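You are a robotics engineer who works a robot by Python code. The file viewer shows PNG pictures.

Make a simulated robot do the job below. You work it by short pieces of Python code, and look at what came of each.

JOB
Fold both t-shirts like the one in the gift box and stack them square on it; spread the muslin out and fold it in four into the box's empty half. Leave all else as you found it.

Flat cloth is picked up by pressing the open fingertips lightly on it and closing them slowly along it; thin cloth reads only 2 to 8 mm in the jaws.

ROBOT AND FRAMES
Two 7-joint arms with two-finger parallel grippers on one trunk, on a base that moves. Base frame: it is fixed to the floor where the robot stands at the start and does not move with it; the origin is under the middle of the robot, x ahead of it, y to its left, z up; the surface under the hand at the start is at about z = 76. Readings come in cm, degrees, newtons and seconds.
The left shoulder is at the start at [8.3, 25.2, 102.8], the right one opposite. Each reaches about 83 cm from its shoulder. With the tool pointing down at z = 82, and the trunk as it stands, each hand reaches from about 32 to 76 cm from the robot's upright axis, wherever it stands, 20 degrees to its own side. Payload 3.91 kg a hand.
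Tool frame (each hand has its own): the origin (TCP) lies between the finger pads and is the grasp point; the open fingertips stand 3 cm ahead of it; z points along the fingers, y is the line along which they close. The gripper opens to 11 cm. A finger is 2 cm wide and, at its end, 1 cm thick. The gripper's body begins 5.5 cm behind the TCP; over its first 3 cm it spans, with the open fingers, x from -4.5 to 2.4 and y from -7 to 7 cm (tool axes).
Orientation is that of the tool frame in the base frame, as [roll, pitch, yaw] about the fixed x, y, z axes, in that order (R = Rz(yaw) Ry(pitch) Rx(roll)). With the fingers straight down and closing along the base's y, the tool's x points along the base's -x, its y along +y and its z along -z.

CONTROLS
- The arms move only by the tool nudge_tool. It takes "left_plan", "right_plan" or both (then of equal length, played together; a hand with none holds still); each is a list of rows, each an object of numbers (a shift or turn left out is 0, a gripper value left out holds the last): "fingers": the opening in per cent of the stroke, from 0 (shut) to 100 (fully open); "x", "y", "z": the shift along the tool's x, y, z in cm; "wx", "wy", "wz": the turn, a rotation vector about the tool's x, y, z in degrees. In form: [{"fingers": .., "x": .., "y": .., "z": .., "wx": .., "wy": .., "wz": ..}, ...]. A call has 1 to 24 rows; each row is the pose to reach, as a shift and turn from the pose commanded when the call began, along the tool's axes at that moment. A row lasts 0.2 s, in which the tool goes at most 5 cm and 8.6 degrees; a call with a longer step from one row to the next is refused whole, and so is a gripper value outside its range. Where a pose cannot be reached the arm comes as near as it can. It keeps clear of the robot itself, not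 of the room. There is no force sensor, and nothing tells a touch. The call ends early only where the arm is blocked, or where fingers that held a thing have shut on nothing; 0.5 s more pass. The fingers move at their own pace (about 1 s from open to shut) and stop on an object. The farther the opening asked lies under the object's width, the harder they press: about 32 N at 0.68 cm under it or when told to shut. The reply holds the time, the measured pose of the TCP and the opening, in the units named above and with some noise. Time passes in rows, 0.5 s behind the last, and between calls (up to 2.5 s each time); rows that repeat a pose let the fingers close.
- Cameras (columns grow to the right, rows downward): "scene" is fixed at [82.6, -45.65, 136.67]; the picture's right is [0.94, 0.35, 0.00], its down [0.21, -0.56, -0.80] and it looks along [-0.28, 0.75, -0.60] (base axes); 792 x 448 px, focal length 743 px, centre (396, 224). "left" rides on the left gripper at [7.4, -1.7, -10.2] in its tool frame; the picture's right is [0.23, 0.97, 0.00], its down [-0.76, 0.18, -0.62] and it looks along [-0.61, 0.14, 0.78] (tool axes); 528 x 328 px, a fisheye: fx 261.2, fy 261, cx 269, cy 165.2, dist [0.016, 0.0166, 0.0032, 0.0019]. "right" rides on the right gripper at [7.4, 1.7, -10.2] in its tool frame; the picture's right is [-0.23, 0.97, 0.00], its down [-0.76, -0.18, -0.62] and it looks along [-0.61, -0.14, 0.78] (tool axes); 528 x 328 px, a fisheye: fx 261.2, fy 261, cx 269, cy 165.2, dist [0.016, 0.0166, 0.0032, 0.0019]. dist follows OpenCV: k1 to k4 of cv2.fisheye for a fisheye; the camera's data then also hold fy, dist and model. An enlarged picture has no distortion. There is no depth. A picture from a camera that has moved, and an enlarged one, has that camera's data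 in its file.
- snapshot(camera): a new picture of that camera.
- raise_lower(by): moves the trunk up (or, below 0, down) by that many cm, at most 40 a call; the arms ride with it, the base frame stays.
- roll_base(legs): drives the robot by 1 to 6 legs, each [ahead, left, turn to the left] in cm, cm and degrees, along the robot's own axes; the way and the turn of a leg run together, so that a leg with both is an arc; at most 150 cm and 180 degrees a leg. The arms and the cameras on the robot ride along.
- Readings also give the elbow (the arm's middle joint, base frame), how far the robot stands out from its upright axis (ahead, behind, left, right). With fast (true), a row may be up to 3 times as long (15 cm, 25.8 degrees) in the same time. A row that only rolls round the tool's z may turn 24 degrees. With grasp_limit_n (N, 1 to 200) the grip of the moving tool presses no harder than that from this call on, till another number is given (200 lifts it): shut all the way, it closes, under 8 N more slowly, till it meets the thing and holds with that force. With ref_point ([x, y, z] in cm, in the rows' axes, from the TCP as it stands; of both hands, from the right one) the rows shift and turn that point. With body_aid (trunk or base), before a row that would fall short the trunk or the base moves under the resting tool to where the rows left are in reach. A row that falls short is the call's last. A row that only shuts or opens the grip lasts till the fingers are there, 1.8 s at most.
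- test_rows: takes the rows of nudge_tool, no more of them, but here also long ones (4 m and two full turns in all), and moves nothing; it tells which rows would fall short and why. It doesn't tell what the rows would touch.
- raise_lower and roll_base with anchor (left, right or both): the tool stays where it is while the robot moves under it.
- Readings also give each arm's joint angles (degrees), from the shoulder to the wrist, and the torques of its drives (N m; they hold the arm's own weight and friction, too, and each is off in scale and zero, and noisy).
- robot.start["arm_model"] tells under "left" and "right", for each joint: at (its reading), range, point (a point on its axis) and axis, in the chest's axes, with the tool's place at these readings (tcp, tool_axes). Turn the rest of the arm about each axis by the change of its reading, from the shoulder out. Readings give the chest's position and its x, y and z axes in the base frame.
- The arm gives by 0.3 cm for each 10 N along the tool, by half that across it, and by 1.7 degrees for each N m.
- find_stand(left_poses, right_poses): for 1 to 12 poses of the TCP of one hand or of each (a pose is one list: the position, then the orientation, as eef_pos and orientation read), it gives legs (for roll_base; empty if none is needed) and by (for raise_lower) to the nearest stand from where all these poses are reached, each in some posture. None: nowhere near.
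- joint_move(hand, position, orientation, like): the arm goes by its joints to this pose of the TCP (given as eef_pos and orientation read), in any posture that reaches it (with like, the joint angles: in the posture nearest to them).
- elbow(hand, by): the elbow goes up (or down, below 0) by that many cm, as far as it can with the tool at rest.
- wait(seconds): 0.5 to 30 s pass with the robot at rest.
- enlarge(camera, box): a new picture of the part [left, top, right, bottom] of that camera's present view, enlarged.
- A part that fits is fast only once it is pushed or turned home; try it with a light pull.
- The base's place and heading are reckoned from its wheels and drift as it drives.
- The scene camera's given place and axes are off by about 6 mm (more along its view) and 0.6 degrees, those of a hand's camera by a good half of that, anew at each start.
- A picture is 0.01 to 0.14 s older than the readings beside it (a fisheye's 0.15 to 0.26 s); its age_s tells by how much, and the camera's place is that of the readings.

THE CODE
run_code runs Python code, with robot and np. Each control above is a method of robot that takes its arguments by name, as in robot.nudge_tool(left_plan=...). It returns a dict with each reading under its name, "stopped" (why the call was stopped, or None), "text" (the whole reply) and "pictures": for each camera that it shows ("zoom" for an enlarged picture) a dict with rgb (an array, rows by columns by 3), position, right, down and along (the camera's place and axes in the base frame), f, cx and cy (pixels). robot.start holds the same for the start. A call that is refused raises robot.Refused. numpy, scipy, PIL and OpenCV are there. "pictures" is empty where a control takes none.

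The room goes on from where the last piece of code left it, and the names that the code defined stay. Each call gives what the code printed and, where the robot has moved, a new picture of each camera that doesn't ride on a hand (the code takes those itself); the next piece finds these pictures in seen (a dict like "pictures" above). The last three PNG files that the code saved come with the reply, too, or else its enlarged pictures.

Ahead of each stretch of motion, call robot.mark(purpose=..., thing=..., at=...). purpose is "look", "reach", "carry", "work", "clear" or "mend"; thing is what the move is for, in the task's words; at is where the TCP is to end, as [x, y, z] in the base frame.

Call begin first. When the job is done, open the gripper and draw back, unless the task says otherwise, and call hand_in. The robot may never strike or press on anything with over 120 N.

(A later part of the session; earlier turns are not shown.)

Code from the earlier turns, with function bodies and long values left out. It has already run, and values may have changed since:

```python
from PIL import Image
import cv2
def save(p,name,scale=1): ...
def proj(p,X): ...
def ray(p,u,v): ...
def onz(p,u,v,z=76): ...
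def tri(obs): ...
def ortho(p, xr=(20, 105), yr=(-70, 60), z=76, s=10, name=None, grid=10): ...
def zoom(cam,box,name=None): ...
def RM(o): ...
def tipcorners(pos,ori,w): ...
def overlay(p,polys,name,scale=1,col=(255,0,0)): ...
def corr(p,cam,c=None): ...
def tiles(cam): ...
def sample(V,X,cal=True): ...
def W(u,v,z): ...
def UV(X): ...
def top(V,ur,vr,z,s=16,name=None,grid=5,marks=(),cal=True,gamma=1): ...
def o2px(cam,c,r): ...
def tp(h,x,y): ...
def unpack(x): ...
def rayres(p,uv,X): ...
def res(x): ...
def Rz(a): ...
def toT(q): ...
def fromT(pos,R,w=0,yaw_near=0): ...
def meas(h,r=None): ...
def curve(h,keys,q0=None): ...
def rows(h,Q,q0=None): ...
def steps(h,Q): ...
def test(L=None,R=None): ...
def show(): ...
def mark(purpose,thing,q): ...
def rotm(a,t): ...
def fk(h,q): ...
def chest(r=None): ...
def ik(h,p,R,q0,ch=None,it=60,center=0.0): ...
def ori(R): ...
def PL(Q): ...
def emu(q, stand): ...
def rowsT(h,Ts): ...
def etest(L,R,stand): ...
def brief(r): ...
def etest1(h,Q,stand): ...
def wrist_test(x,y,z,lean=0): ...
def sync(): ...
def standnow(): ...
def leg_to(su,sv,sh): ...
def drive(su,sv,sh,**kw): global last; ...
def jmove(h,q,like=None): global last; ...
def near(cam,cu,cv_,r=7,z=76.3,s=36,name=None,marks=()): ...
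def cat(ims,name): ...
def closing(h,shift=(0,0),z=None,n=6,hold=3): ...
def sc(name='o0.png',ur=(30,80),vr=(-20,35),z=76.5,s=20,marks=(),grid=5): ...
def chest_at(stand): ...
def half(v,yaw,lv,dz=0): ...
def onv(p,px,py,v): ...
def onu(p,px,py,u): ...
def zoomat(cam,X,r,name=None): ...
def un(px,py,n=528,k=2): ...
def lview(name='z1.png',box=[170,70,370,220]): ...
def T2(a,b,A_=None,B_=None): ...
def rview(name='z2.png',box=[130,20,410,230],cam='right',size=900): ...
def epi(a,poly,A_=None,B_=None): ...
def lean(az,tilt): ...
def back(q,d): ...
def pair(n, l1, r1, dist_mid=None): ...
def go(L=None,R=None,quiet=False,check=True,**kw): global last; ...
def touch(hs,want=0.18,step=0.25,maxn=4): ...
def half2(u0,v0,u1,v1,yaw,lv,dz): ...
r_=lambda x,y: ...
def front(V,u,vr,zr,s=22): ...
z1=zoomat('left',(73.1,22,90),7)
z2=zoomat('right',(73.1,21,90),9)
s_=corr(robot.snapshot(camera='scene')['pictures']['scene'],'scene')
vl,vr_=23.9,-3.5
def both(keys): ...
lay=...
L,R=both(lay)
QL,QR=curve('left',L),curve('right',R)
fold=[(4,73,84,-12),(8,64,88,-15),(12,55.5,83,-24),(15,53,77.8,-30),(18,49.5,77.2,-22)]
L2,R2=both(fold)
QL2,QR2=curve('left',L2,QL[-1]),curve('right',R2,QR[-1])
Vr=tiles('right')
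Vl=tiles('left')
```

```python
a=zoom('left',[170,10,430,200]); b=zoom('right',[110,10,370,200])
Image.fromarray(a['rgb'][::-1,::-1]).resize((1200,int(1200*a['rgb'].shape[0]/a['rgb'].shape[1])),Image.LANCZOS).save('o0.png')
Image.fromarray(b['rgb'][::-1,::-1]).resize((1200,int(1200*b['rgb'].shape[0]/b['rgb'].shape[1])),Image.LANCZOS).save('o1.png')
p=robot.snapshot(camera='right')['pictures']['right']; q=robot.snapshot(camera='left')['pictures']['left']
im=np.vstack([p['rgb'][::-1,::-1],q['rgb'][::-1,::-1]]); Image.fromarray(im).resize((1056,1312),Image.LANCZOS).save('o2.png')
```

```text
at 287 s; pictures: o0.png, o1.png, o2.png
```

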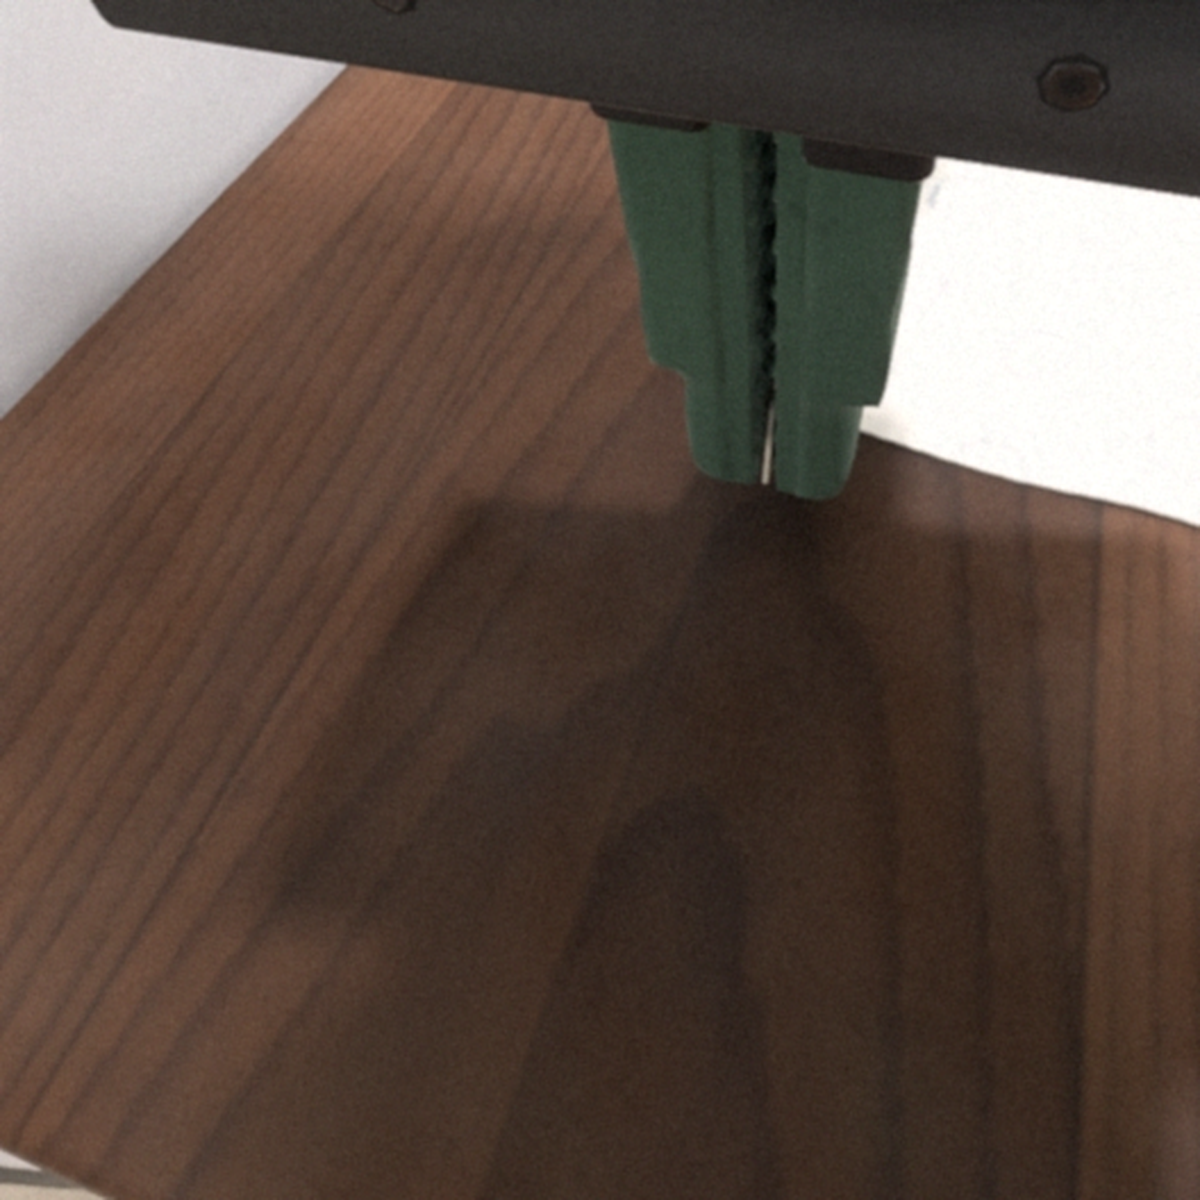

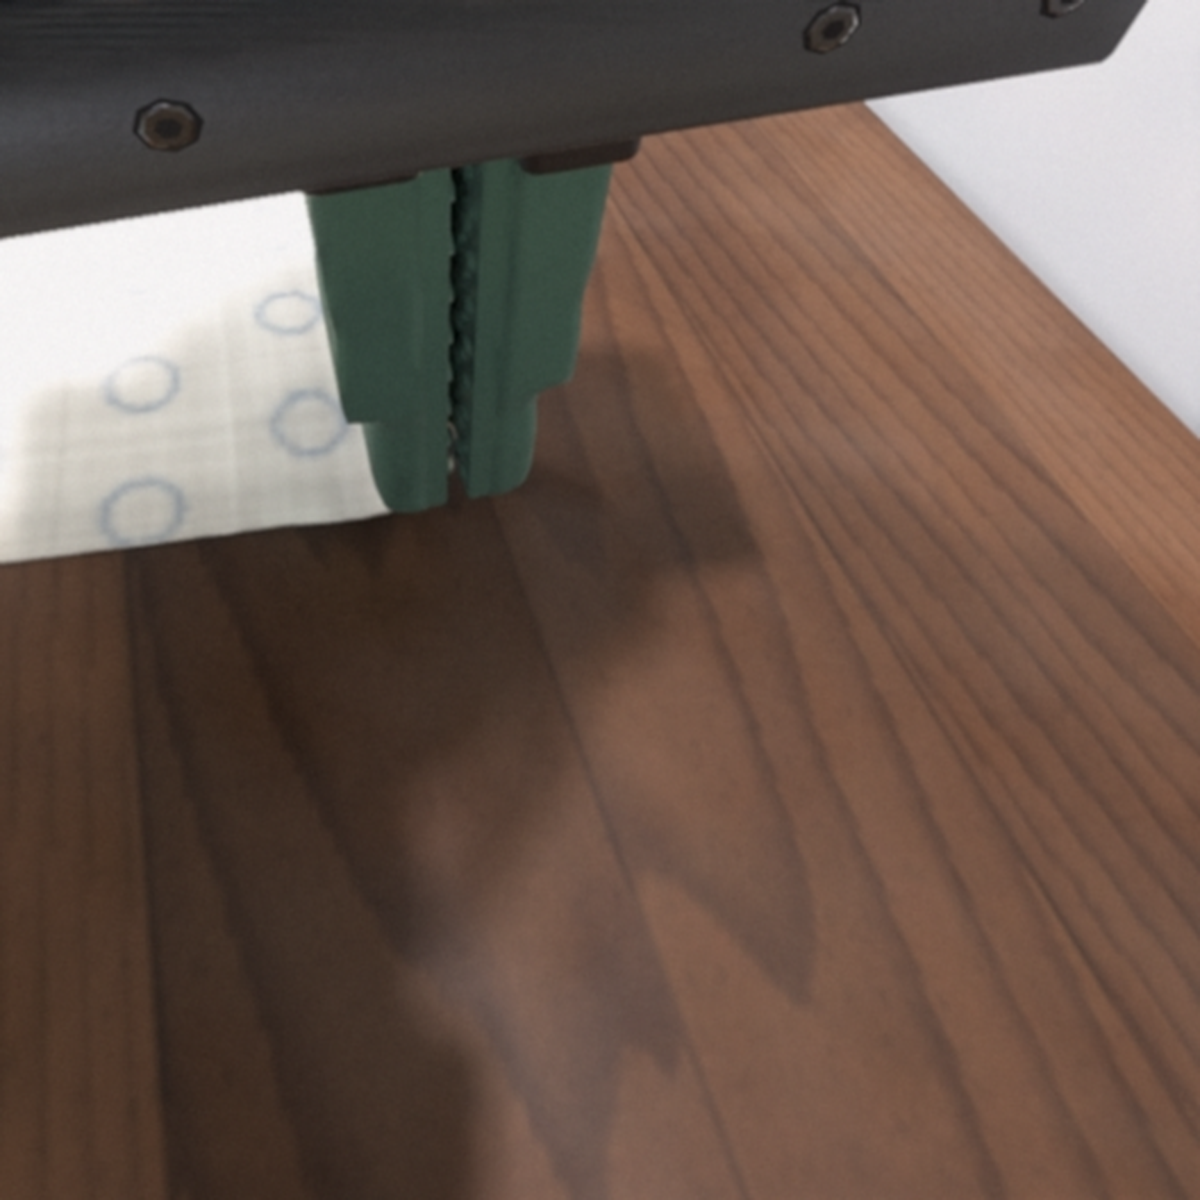

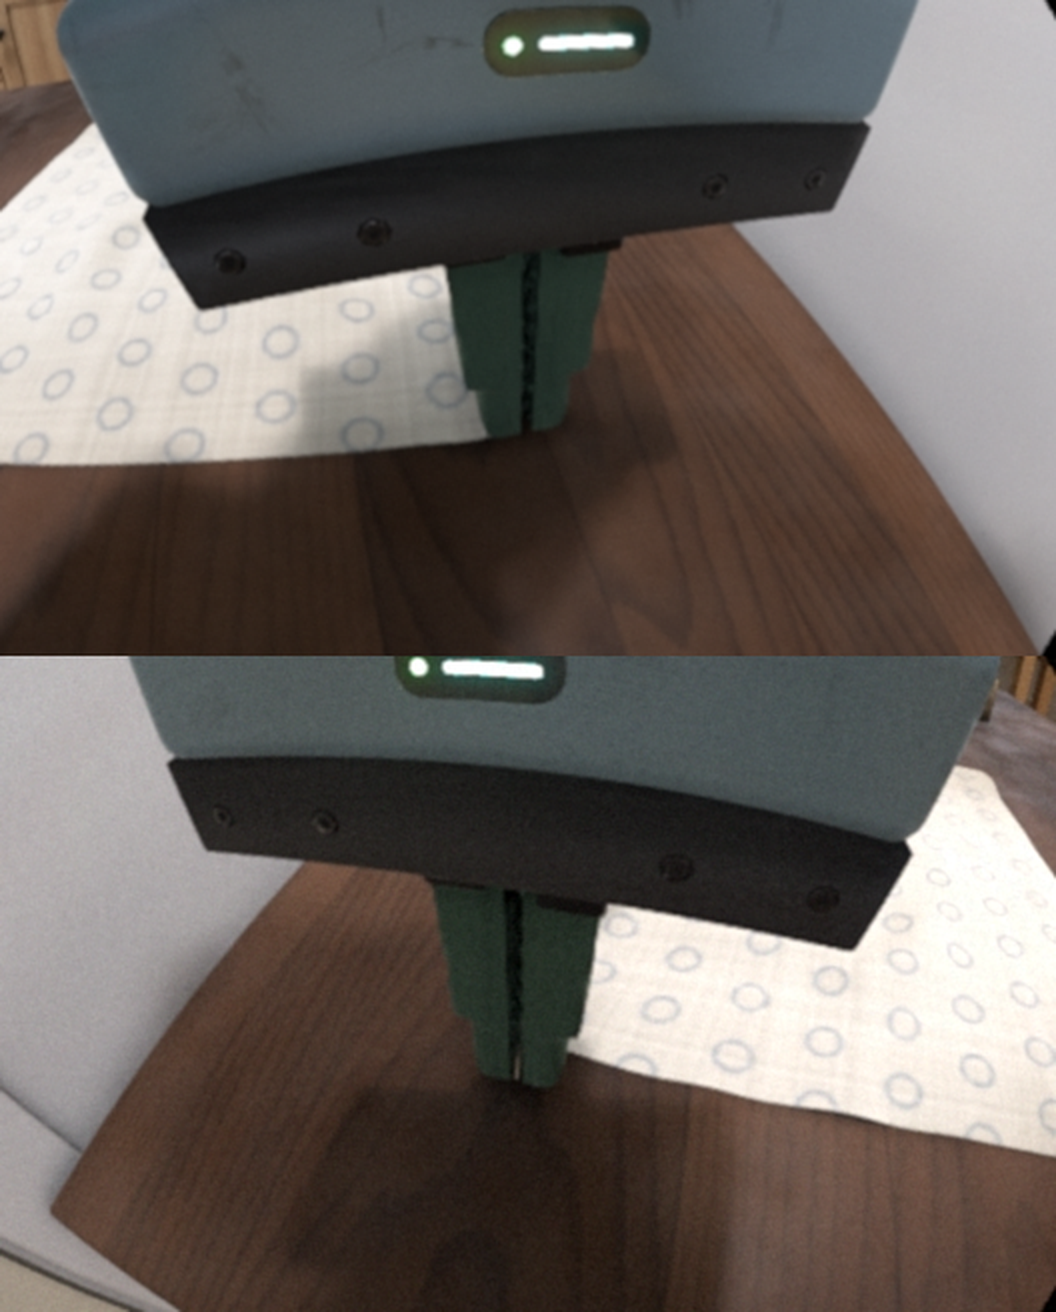

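```python
mark('clear','muslin, spread out',[78,vr_,91,88,-15,-4,3.6])
L=[(1,[77.5,vl,76.9,-88,-12,4,1.7]),(2,[77.6,vl,76.9,-88,-12,4,1.7]),(6,[81.5,vl,77.15,-88,-20,4,1.7]),(8,[82,vl,81,-88,-20,4,2.6]),(12,[76,vl,91,-88,-12,4,3.6])]
R=[(1,[77.5,vr_,76.6,88,-12,-4,1.7]),(2,[77.6,vr_,76.6,88,-12,-4,1.7]),(6,[81,vr_,76.85,88,-20,-4,1.7]),(8,[81.5,vr_,81,88,-20,-4,2.6]),(12,[76,vr_,91,88,-12,-4,3.6])]
go(L,R)
sc('o0.png',ur=(45,87),vr=(-12,32),s=20)
Vr=tiles('right'); Vl=tiles('left')
top(Vr,(45,87),(-12,32),76.2,s=20,name='o1.png'); top(Vl,(45,87),(-12,32),76.3,s=20,name='o2.png')
```

```text
left at [ 75.96  23.92  90.93 -87.94 -12.13   4.     3.59] err [-0.04  0.02 -0.07  0.06 -0.13 -0.  ]
    q [125.7, 36.2, -103.5, 74.9, 94.0, -71.1, -49.5] tau [19.93, -1.37, 7.26, -0.92, 0.21, -0.16, -0.14] elbow [ 45.27  41.69 115.61]
right at [ 75.99  -3.54  91.    87.95 -12.12  -3.9    3.54] err [-0.01 -0.04  0.   -0.05 -0.12  0.1 ]
    q [117.9, 8.0, -90.0, 60.5, 82.6, -79.6, -34.6] tau [22.12, -0.25, 7.5, -0.94, -0.09, 0.04, -0.05] elbow [ 50.36 -27.65 112.48]
t 290.0 chest [15.08, 1.85, 113.39] base [10.48, 1.01, 10.4]
at 290 s; pictures: scene, o0.png, o1.png, o2.png
```

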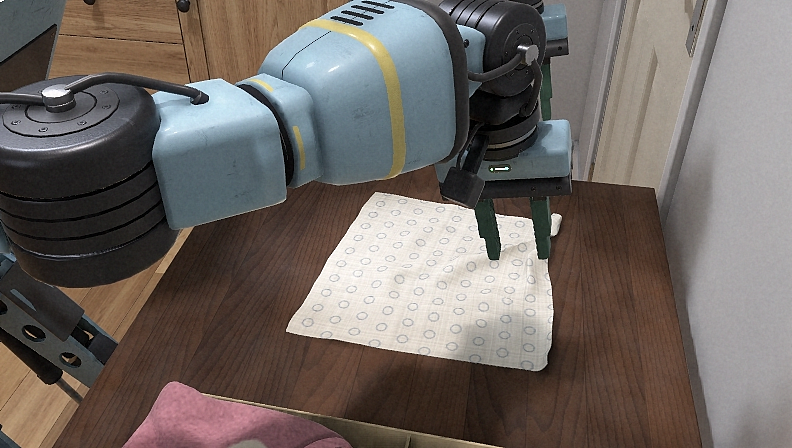

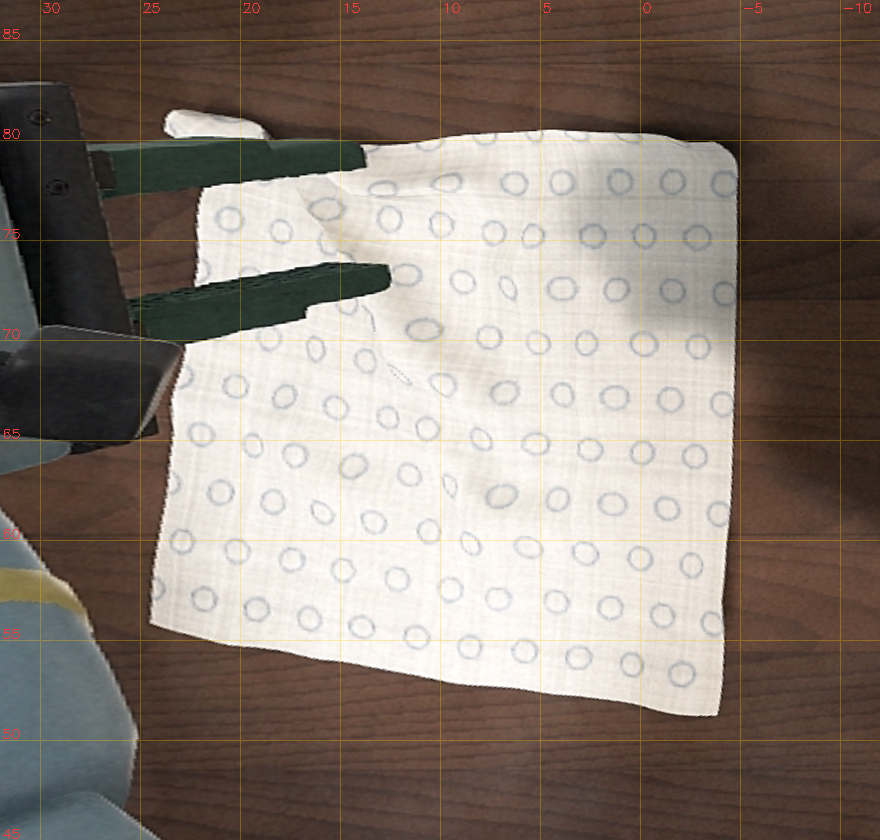

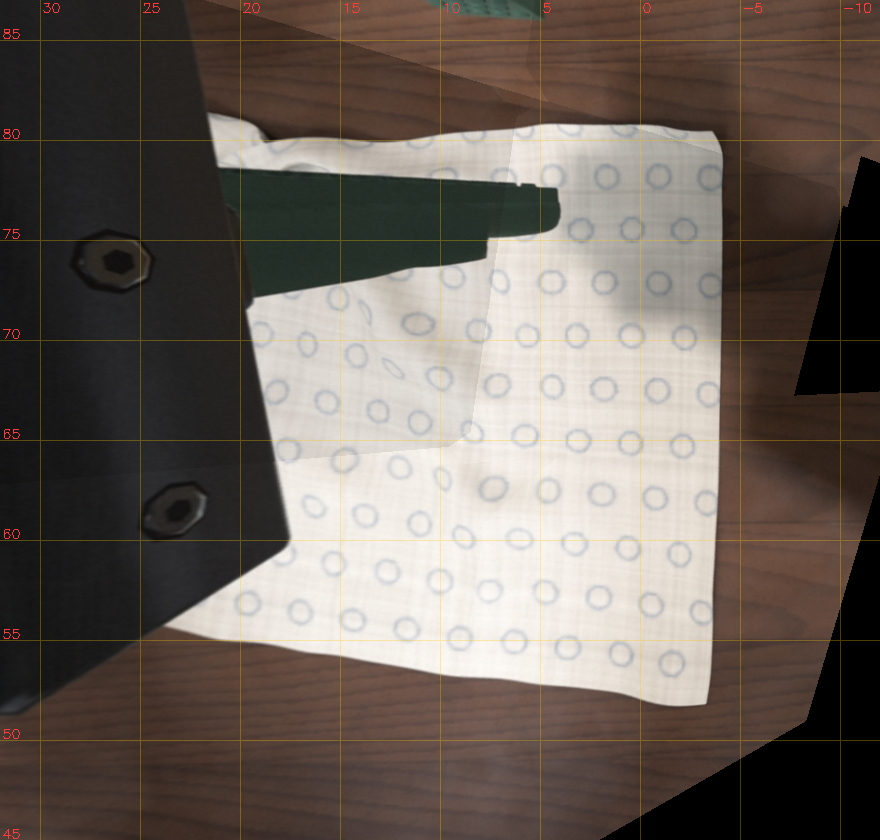

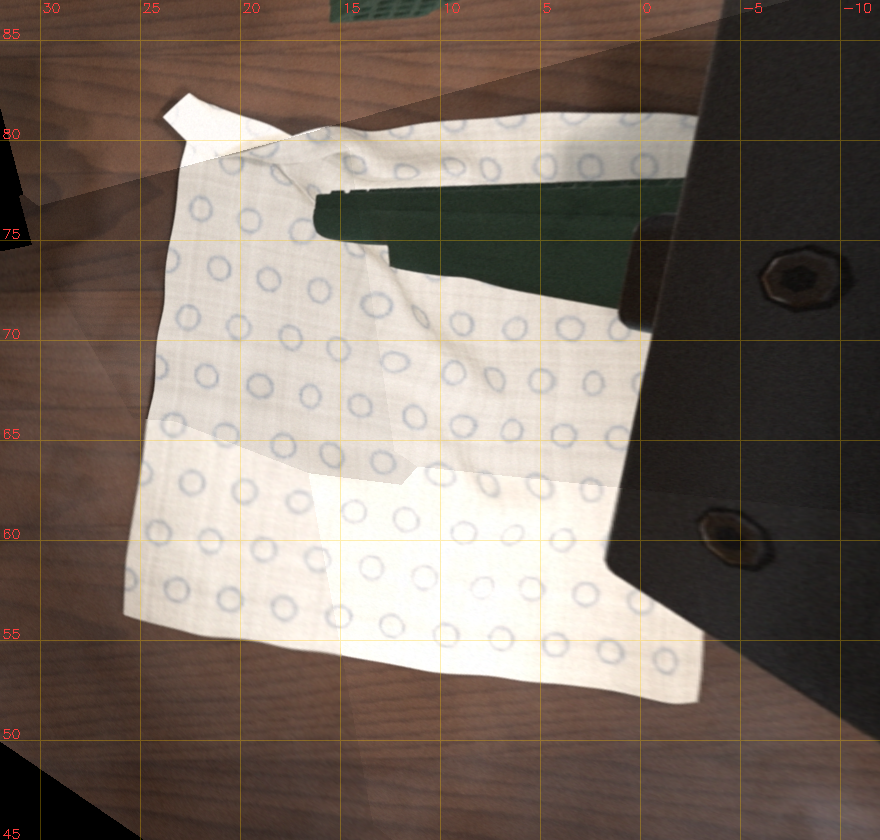

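```python
a=near('left',79.5,20,r=6,z=76.3,s=55); b=near('scene',79.5,20,r=6,z=76.3,s=55)
cat([a,b],'o0.png')
A=zoomat('scene',(80,20,76.5),6,'o1.png')
B=zoomat('left',(80,20,76.5),5); Image.fromarray(B['rgb']).resize((1056,1056),Image.LANCZOS).save('o2.png')
```

```text
at 290 s; pictures: o0.png, o1.png, o2.png
```

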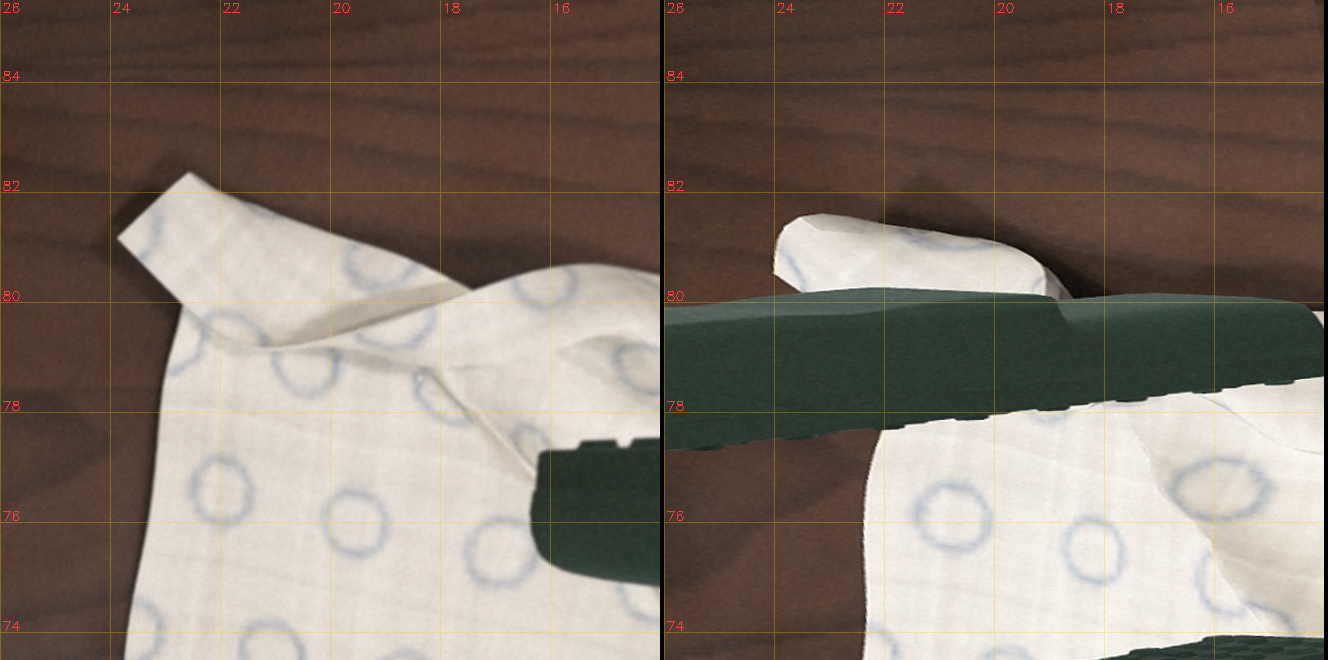

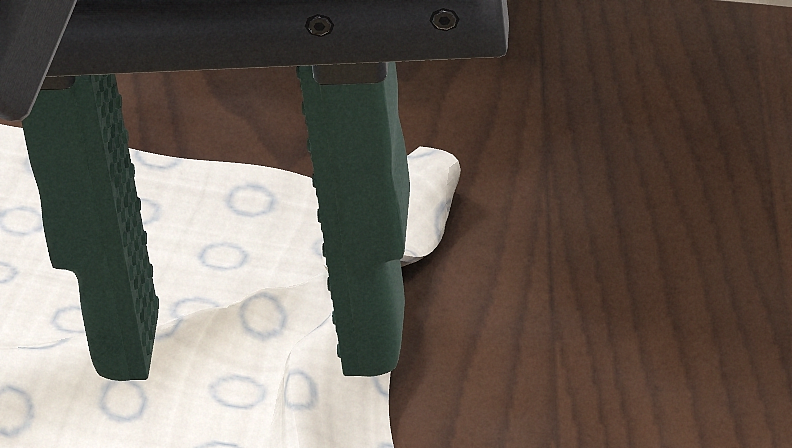

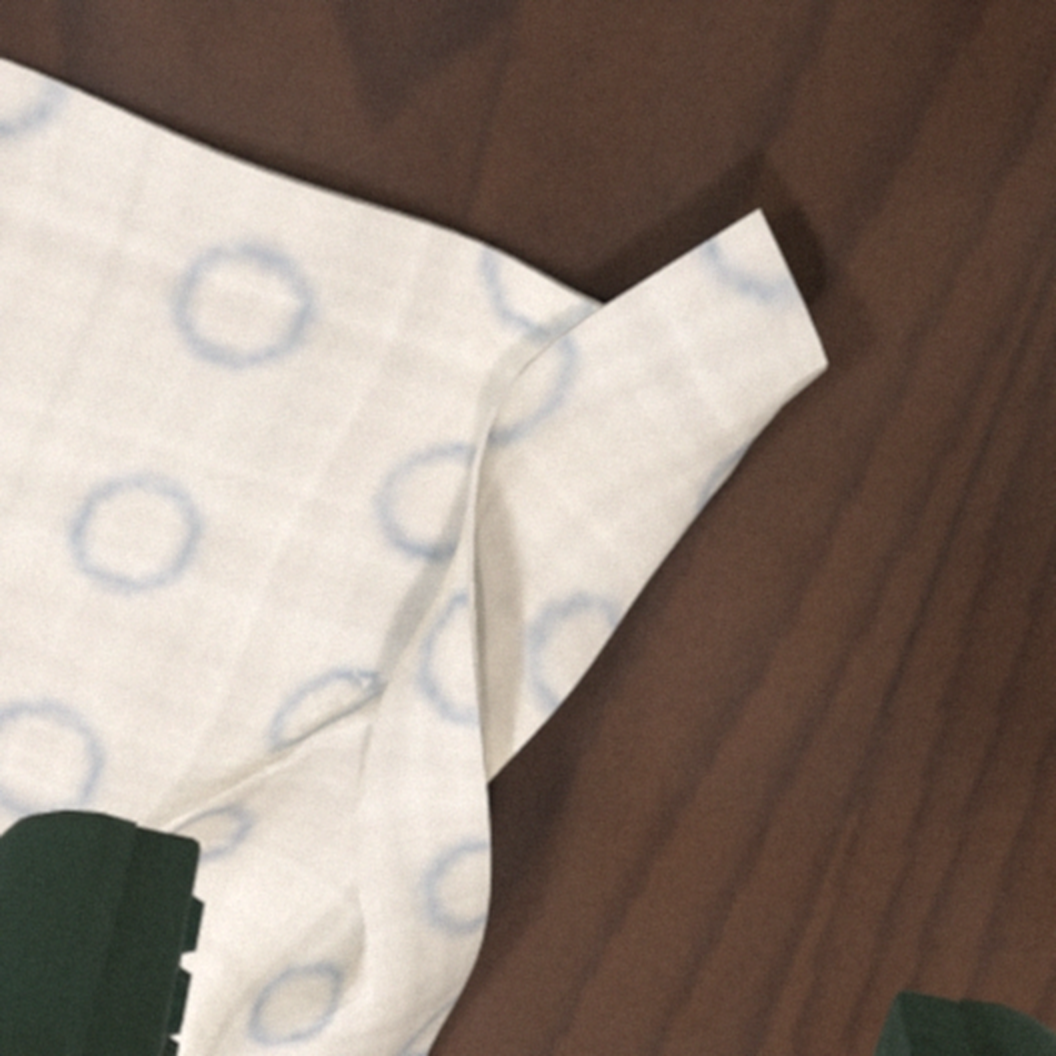

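```python
print('tip',T2((421,148),(762/2,209/2)),'foldend',T2((458,156),(827/2,366/2)),T2((450,150),(827/2,366/2)))
C=zoomat('right',(80,19,76.5),6); Image.fromarray(C['rgb']).resize((1056,1056),Image.LANCZOS).save('o0.png')
for z in (76.5,77,77.5,78):
    print(z,[UV(onz(B,x/2,y/2,z)).round(1) if 'onz' in globals() else None for x,y in [(762,209),(827,366),(490,400),(475,560),(490,800)]])
print(UV(B['position']),UV(C['position']))
```

```text
tip (array([80.85, 23.9 , 76.44]), array([0.3, 0.3])) foldend (array([81.74, 22.83, 77.08]), array([0.3, 0.3])) (array([81.59, 22.89, 77.24]), array([0.38, 0.38]))
76.5 [array([81.1, 23.9, 76.5]), array([82.3, 22.6, 76.5]), array([79.1, 21.6, 76.5]), array([79.4, 20. , 76.5]), array([80.3, 17.3, 76.5])]
77 [array([81. , 24.1, 77. ]), array([82.1, 22.8, 77. ]), array([78.9, 21.8, 77. ]), array([79.2, 20.2, 77. ]), array([80.1, 17.6, 77. ])]
77.5 [array([80.8, 24.2, 77.5]), array([81.9, 23. , 77.5]), array([78.8, 22. , 77.5]), array([79.1, 20.5, 77.5]), array([79.9, 17.9, 77.5])]
78 [array([80.6, 24.4, 78. ]), array([81.7, 23.2, 78. ]), array([78.6, 22.2, 78. ]), array([78.9, 20.7, 78. ]), array([79.8, 18.2, 78. ])]
[ 71.38  32.39 103.  ] [ 71.33 -12.07 103.3 ]
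at 290 s; pictures: o0.png
```

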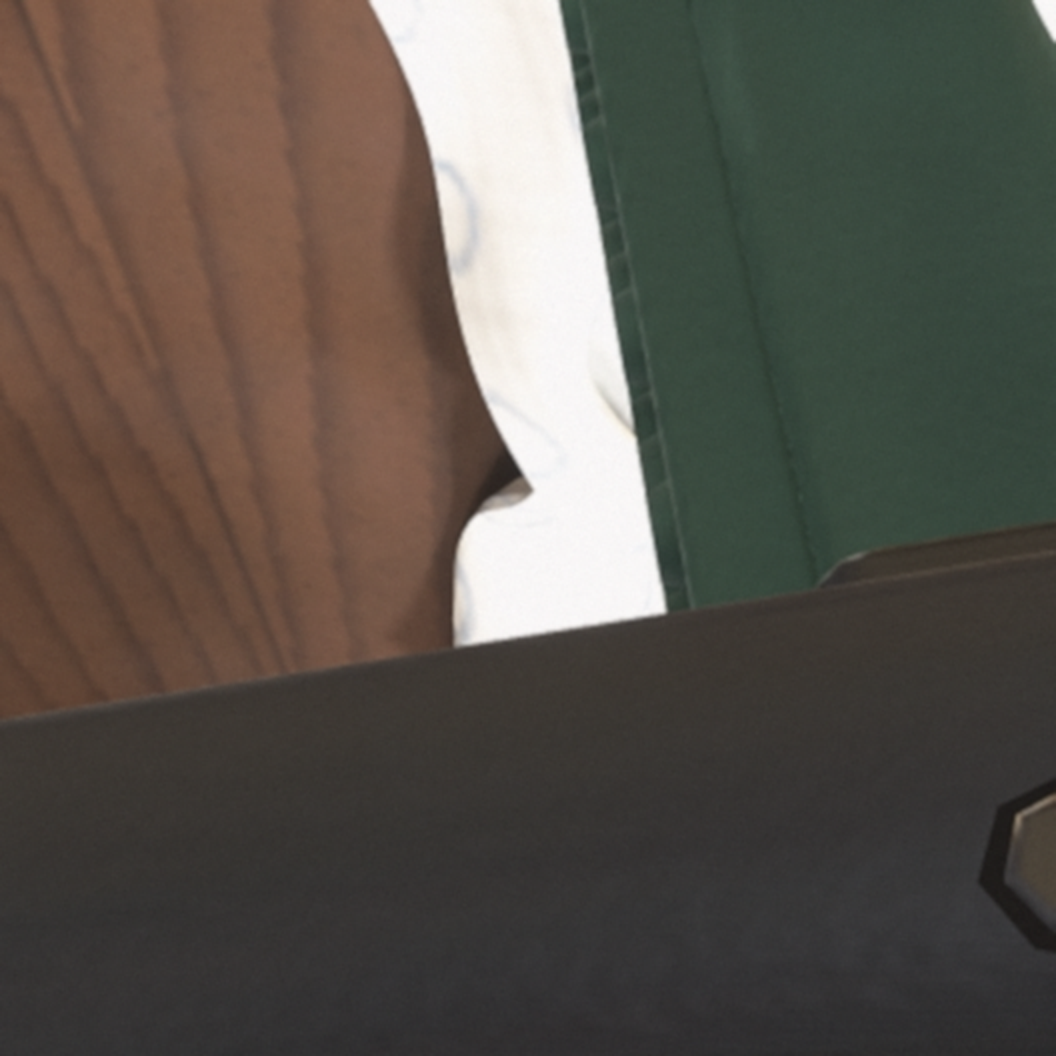

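```python
qL=[57.1,24.3,76.0,-102,0,4,3.4]; qR=[52.7,-2.4,75.6,85,0,-4,3.4]
mark('reach','muslin, near corners',qR)
go([(6,[61,24.3,86,-98,-3,4,3.4]),(10,[57.1,24.3,78.6,-102,0,4,3.4])],[(6,[57.5,-2.6,86,86,-3,-4,3.4]),(10,[52.7,-2.4,78.4,85,0,-4,3.4])])
a=near('left',57,24,r=4.5,z=76.25,s=60); b=near('right',52.5,-2.5,r=4.5,z=75.8,s=60)
cat([a,b],'o0.png')
```

```text
left at [  57.05   24.25   78.55 -101.96   -0.27    4.04    3.29] err [-0.05 -0.05 -0.05  0.04 -0.27  0.04]
    q [118.2, 51.7, -112.2, 109.3, 84.8, -65.8, -43.9] tau [15.1, -0.58, 6.65, 1.12, 0.17, -0.15, -0.07] elbow [ 39.64  48.7  111.68]
right at [52.65 -2.33 78.39 85.   -0.34 -3.89  3.54] err [-0.05  0.07 -0.01  0.   -0.34  0.11]
    q [105.4, 19.0, -97.5, 105.1, 75.4, -78.2, 3.1] tau [17.37, 0.35, 7.75, 0.9, 0.01, -0.06, 0.01] elbow [ 48.62 -34.04 105.31]
t 292.5 chest [15.02, 1.85, 113.55] base [10.48, 1.01, 10.4]
at 292 s; pictures: scene, o0.png
```

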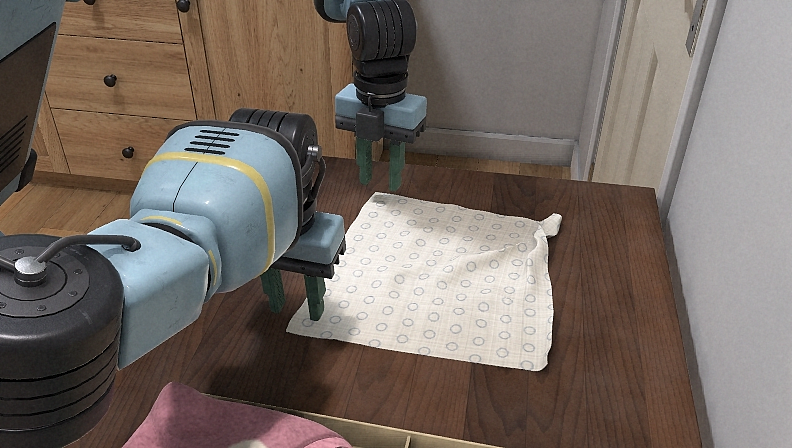

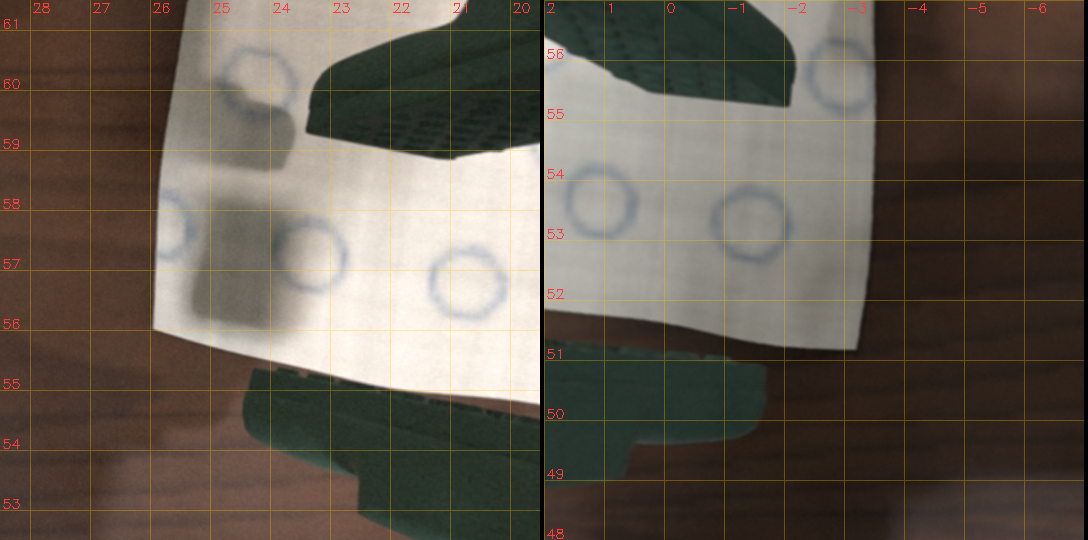

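```python
go([(3,[56.8,24.6,76.15,-102,0,4,3.4])],[(3,[52.45,-2.2,75.65,85,0,-4,3.4])],quiet=True)
touch(['left','right'])
go(closing('left',shift=(1.27,-0.27)),closing('right',shift=(1.3,-0.1)))
a=near('left',59,23,r=5,z=76.25,s=54); b=near('right',54.5,-1.5,r=5,z=75.8,s=54)
cat([a,b],'o0.png')
```

```text
{'left': (np.float64(76.14), np.float64(0.24)), 'right': (np.float64(75.76), np.float64(0.11))}
left at [  58.06   24.25   76.16 -101.77   -0.08    4.      0.19] err [-0.01 -0.08  0.26  0.23 -0.08  0.  ]
    q [116.2, 49.4, -113.4, 105.2, 84.4, -63.1, -45.2] tau [13.69, -0.49, 5.04, 0.23, 0.09, 0.06, -0.07] elbow [ 40.49  47.83 110.7 ]
right at [53.74 -2.26 75.78 84.81 -0.07 -4.11  0.19] err [-0.01  0.04  0.13 -0.19 -0.07 -0.11]
    q [104.0, 18.0, -99.5, 100.7, 74.6, -75.2, 0.5] tau [16.86, -0.19, 7.64, 0.77, -0.22, -0.02, 0.03] elbow [ 48.5 -33.5 104.3]
t 296.2 chest [15.0, 1.82, 113.45] base [10.48, 1.01, 10.4]
at 296 s; pictures: scene, o0.png
```

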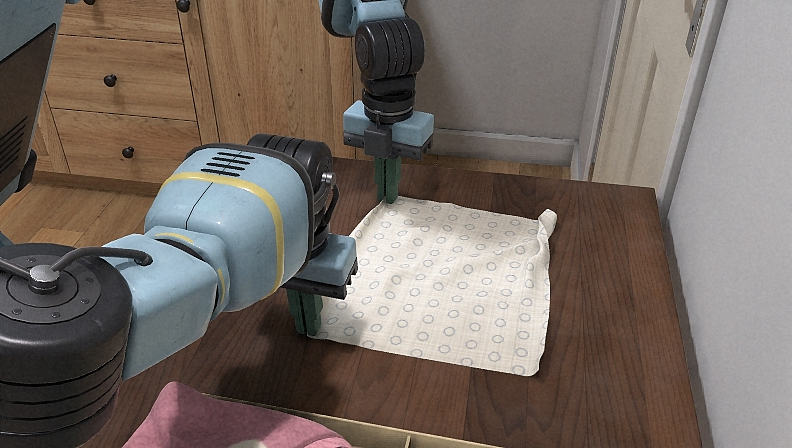

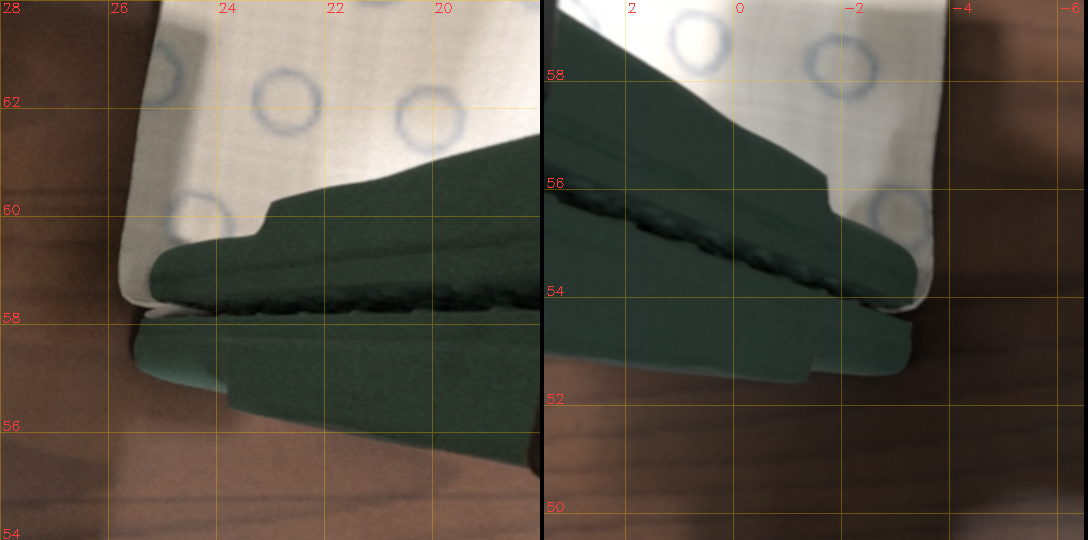

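```python
vl,vr_=24.5,-2.5
mark('work','muslin, first fold',[68,vr_,105,90,-8,-4,0])
go([(4,[60,24.4,85,-98,-4,4,0]),(12,[68,vl,105.3,-90,-8,4,0])],[(4,[57.3,-2.4,84.7,87,-4,-4,0]),(12,[68,vr_,105,90,-8,-4,0])])
z1=zoomat('left',(68,22,81),9); z2=zoomat('right',(68,0,81),9)
Image.fromarray(np.hstack([cv2.resize(z1['rgb'][::-1,::-1],(700,700)),cv2.resize(z2['rgb'][::-1,::-1],(700,700))])).save('o0.png')
zoomat('scene',(68,15,82),14,'o1.png')
```

```text
left at [ 68.04  24.52 105.32 -90.23  -7.87   3.94   0.19] err [ 0.04  0.02  0.02 -0.23  0.13 -0.06]
    q [140.2, 43.4, -98.7, 87.8, 103.3, -89.1, -46.3] tau [18.03, -2.43, 7.5, -1.63, 0.08, -0.27, -0.12] elbow [ 41.22  45.07 122.2 ]
right at [ 67.99  -2.51 104.99  89.91  -8.09  -4.1    0.19] err [-0.01 -0.01 -0.01 -0.09 -0.09 -0.1 ]
    q [129.4, 11.6, -82.6, 74.4, 93.1, -95.1, -26.2] tau [20.57, 0.95, 7.86, -1.95, -0.28, 0.06, 0.06] elbow [ 49.37 -29.83 119.7 ]
t 299.1 chest [15.03, 1.82, 113.56] base [10.48, 1.01, 10.4]
at 300 s; pictures: scene, o0.png, o1.png
```

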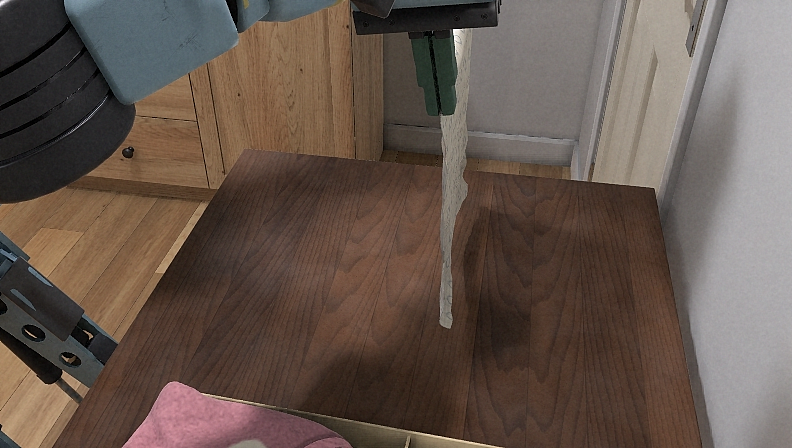

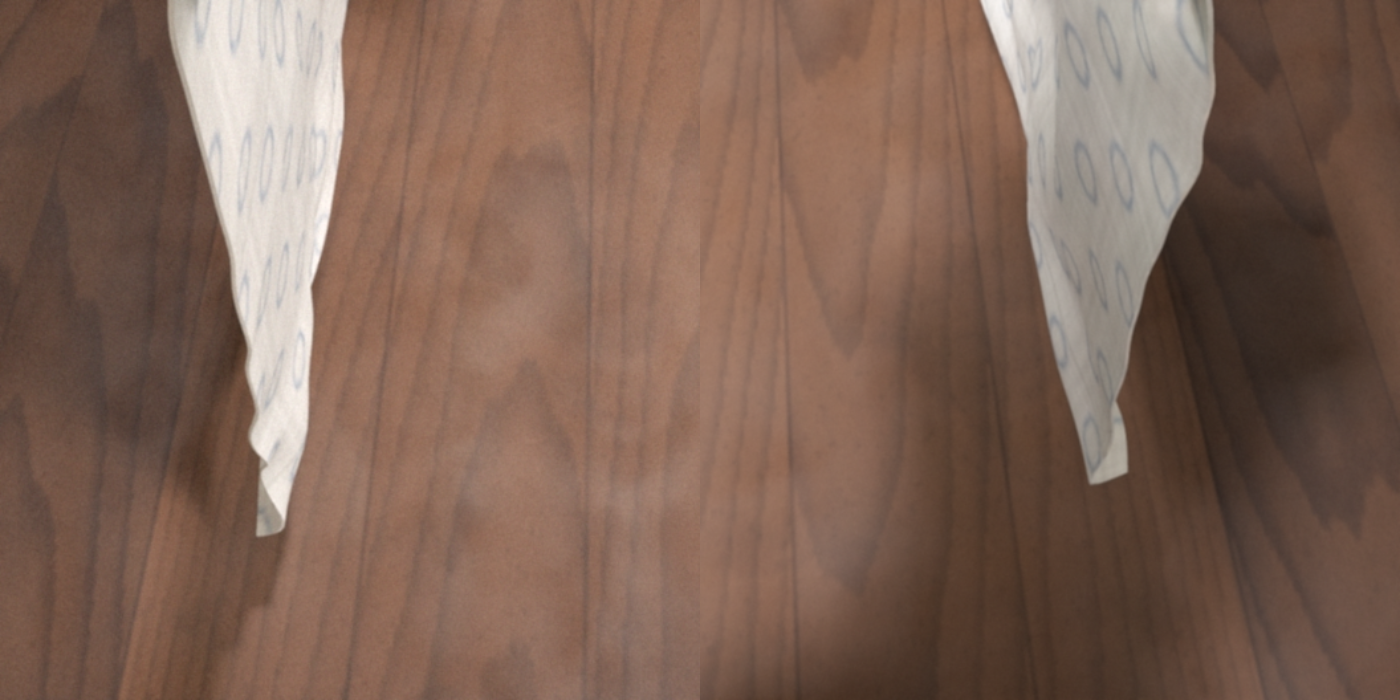

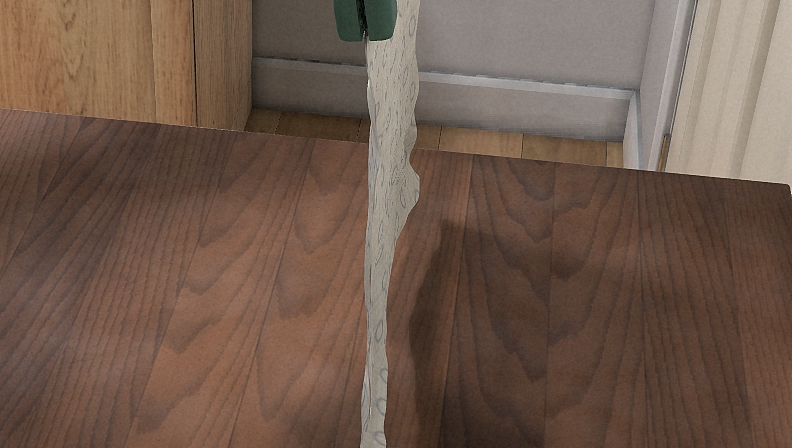

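```python
def both(keys,yaw=90,op=0):
    return [(k,[u,vl,z,-yaw,lu,4,op]) for k,u,z,lu in keys],[(k,[u,vr_,z-0.35,yaw,lu,-4,op]) for k,u,z,lu in keys]
go(*both([(3,65,101.5,-6),(7,58.5,96,-3),(11,51,89.5,0),(15,45,84,2)]))
sc('o0.png',ur=(40,75),vr=(-10,32),z=76.1,s=20)
Vr=tiles('right'); Vl=tiles('left')
top(Vr,(40,75),(-10,32),75.85,s=20,name='o1.png'); top(Vl,(40,75),(-10,32),76.25,s=20,name='o2.png')
```

```text
left at [ 44.93  24.49  83.94 -89.78   1.98   4.31   0.19] err [-0.07 -0.01 -0.06  0.22 -0.02  0.31]
    q [126.0, 64.9, -113.9, 135.9, 83.9, -72.7, -19.3] tau [11.18, -1.25, 5.91, 1.22, 0.38, -0.35, -0.18] elbow [ 33.37  53.3  113.7 ]
right at [45.05 -2.45 83.66 89.87  1.99 -3.91  0.19] err [ 0.05  0.05  0.01 -0.13 -0.01  0.09]
    q [110.6, 19.9, -96.1, 120.5, 81.0, -81.9, 11.4] tau [15.73, 0.8, 7.47, 0.92, -0.02, -0.08, -0.02] elbow [ 49.02 -34.51 108.2 ]
t 304.4 chest [15.05, 1.83, 113.47] base [10.48, 1.01, 10.4]
at 304 s; pictures: scene, o0.png, o1.png, o2.png
```

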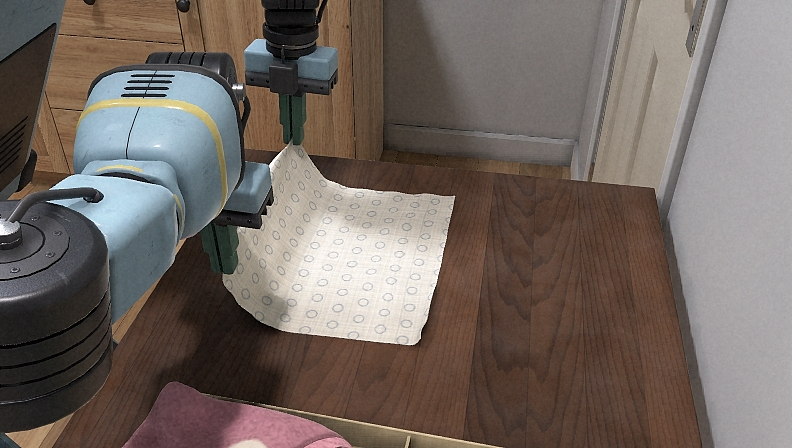

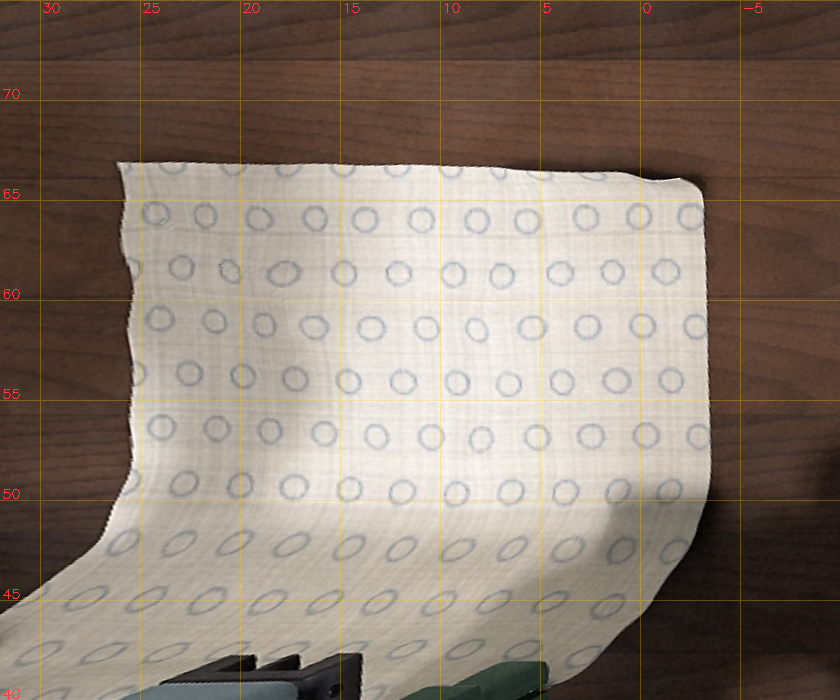

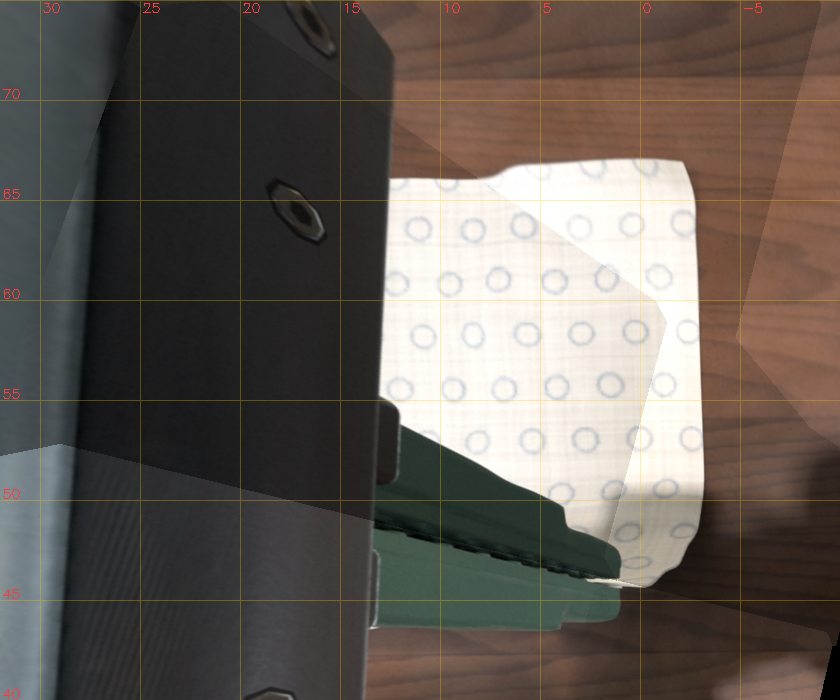

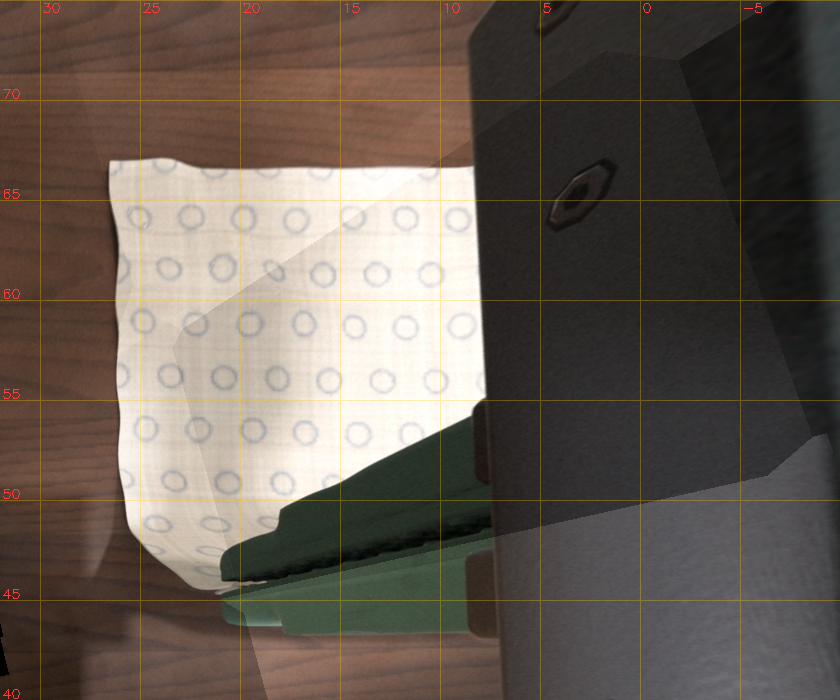

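```python
mark('work','muslin, first fold',[63.8,-1.8,77.1,90,22,-4,0])
K=[(3,49,86.3,5,0.15),(6,54.5,86.2,10,0.45),(9,60,83,16,0.8),(12,63.2,79.4,21,1),(14,64.1,77.55,22,1)]
L=[(k,[u,vl+0.6*f,z,-90,lu,4,0]) for k,u,z,lu,f in K]; R=[(k,[u-0.3*f,vr_+0.65*f,z-0.4,90,lu,-4,0]) for k,u,z,lu,f in K]
go(L,R)
a=near('left',60,22,r=10,z=76.3,s=32); b=near('right',60,1,r=10,z=75.9,s=32)
cat([a,b],'o0.png'); rview('o1.png'); lview('o2.png')
```

```text
left at [ 64.1   25.07  77.53 -89.84  22.06   3.96   0.19] err [ 0.   -0.03 -0.02  0.16  0.06 -0.04]
    q [112.6, 31.4, -109.1, 64.0, 110.7, -85.6, -61.1] tau [20.52, 0.04, 5.46, -0.79, 0.46, -0.62, -0.13] elbow [ 46.48  39.33 108.91]
right at [63.8  -1.89 77.15 90.03 21.77 -3.88  0.19] err [ 0.   -0.04  0.    0.03 -0.23  0.12]
    q [103.1, 0.1, -91.4, 45.3, 98.7, -91.2, -45.2] tau [21.89, -0.47, 5.82, 0.02, 0.27, -0.42, 0.12] elbow [ 49.08 -23.05 104.01]
t 307.9 chest [15.05, 1.83, 113.48] base [10.48, 1.01, 10.4]
at 308 s; pictures: scene, o0.png, o1.png, o2.png
```

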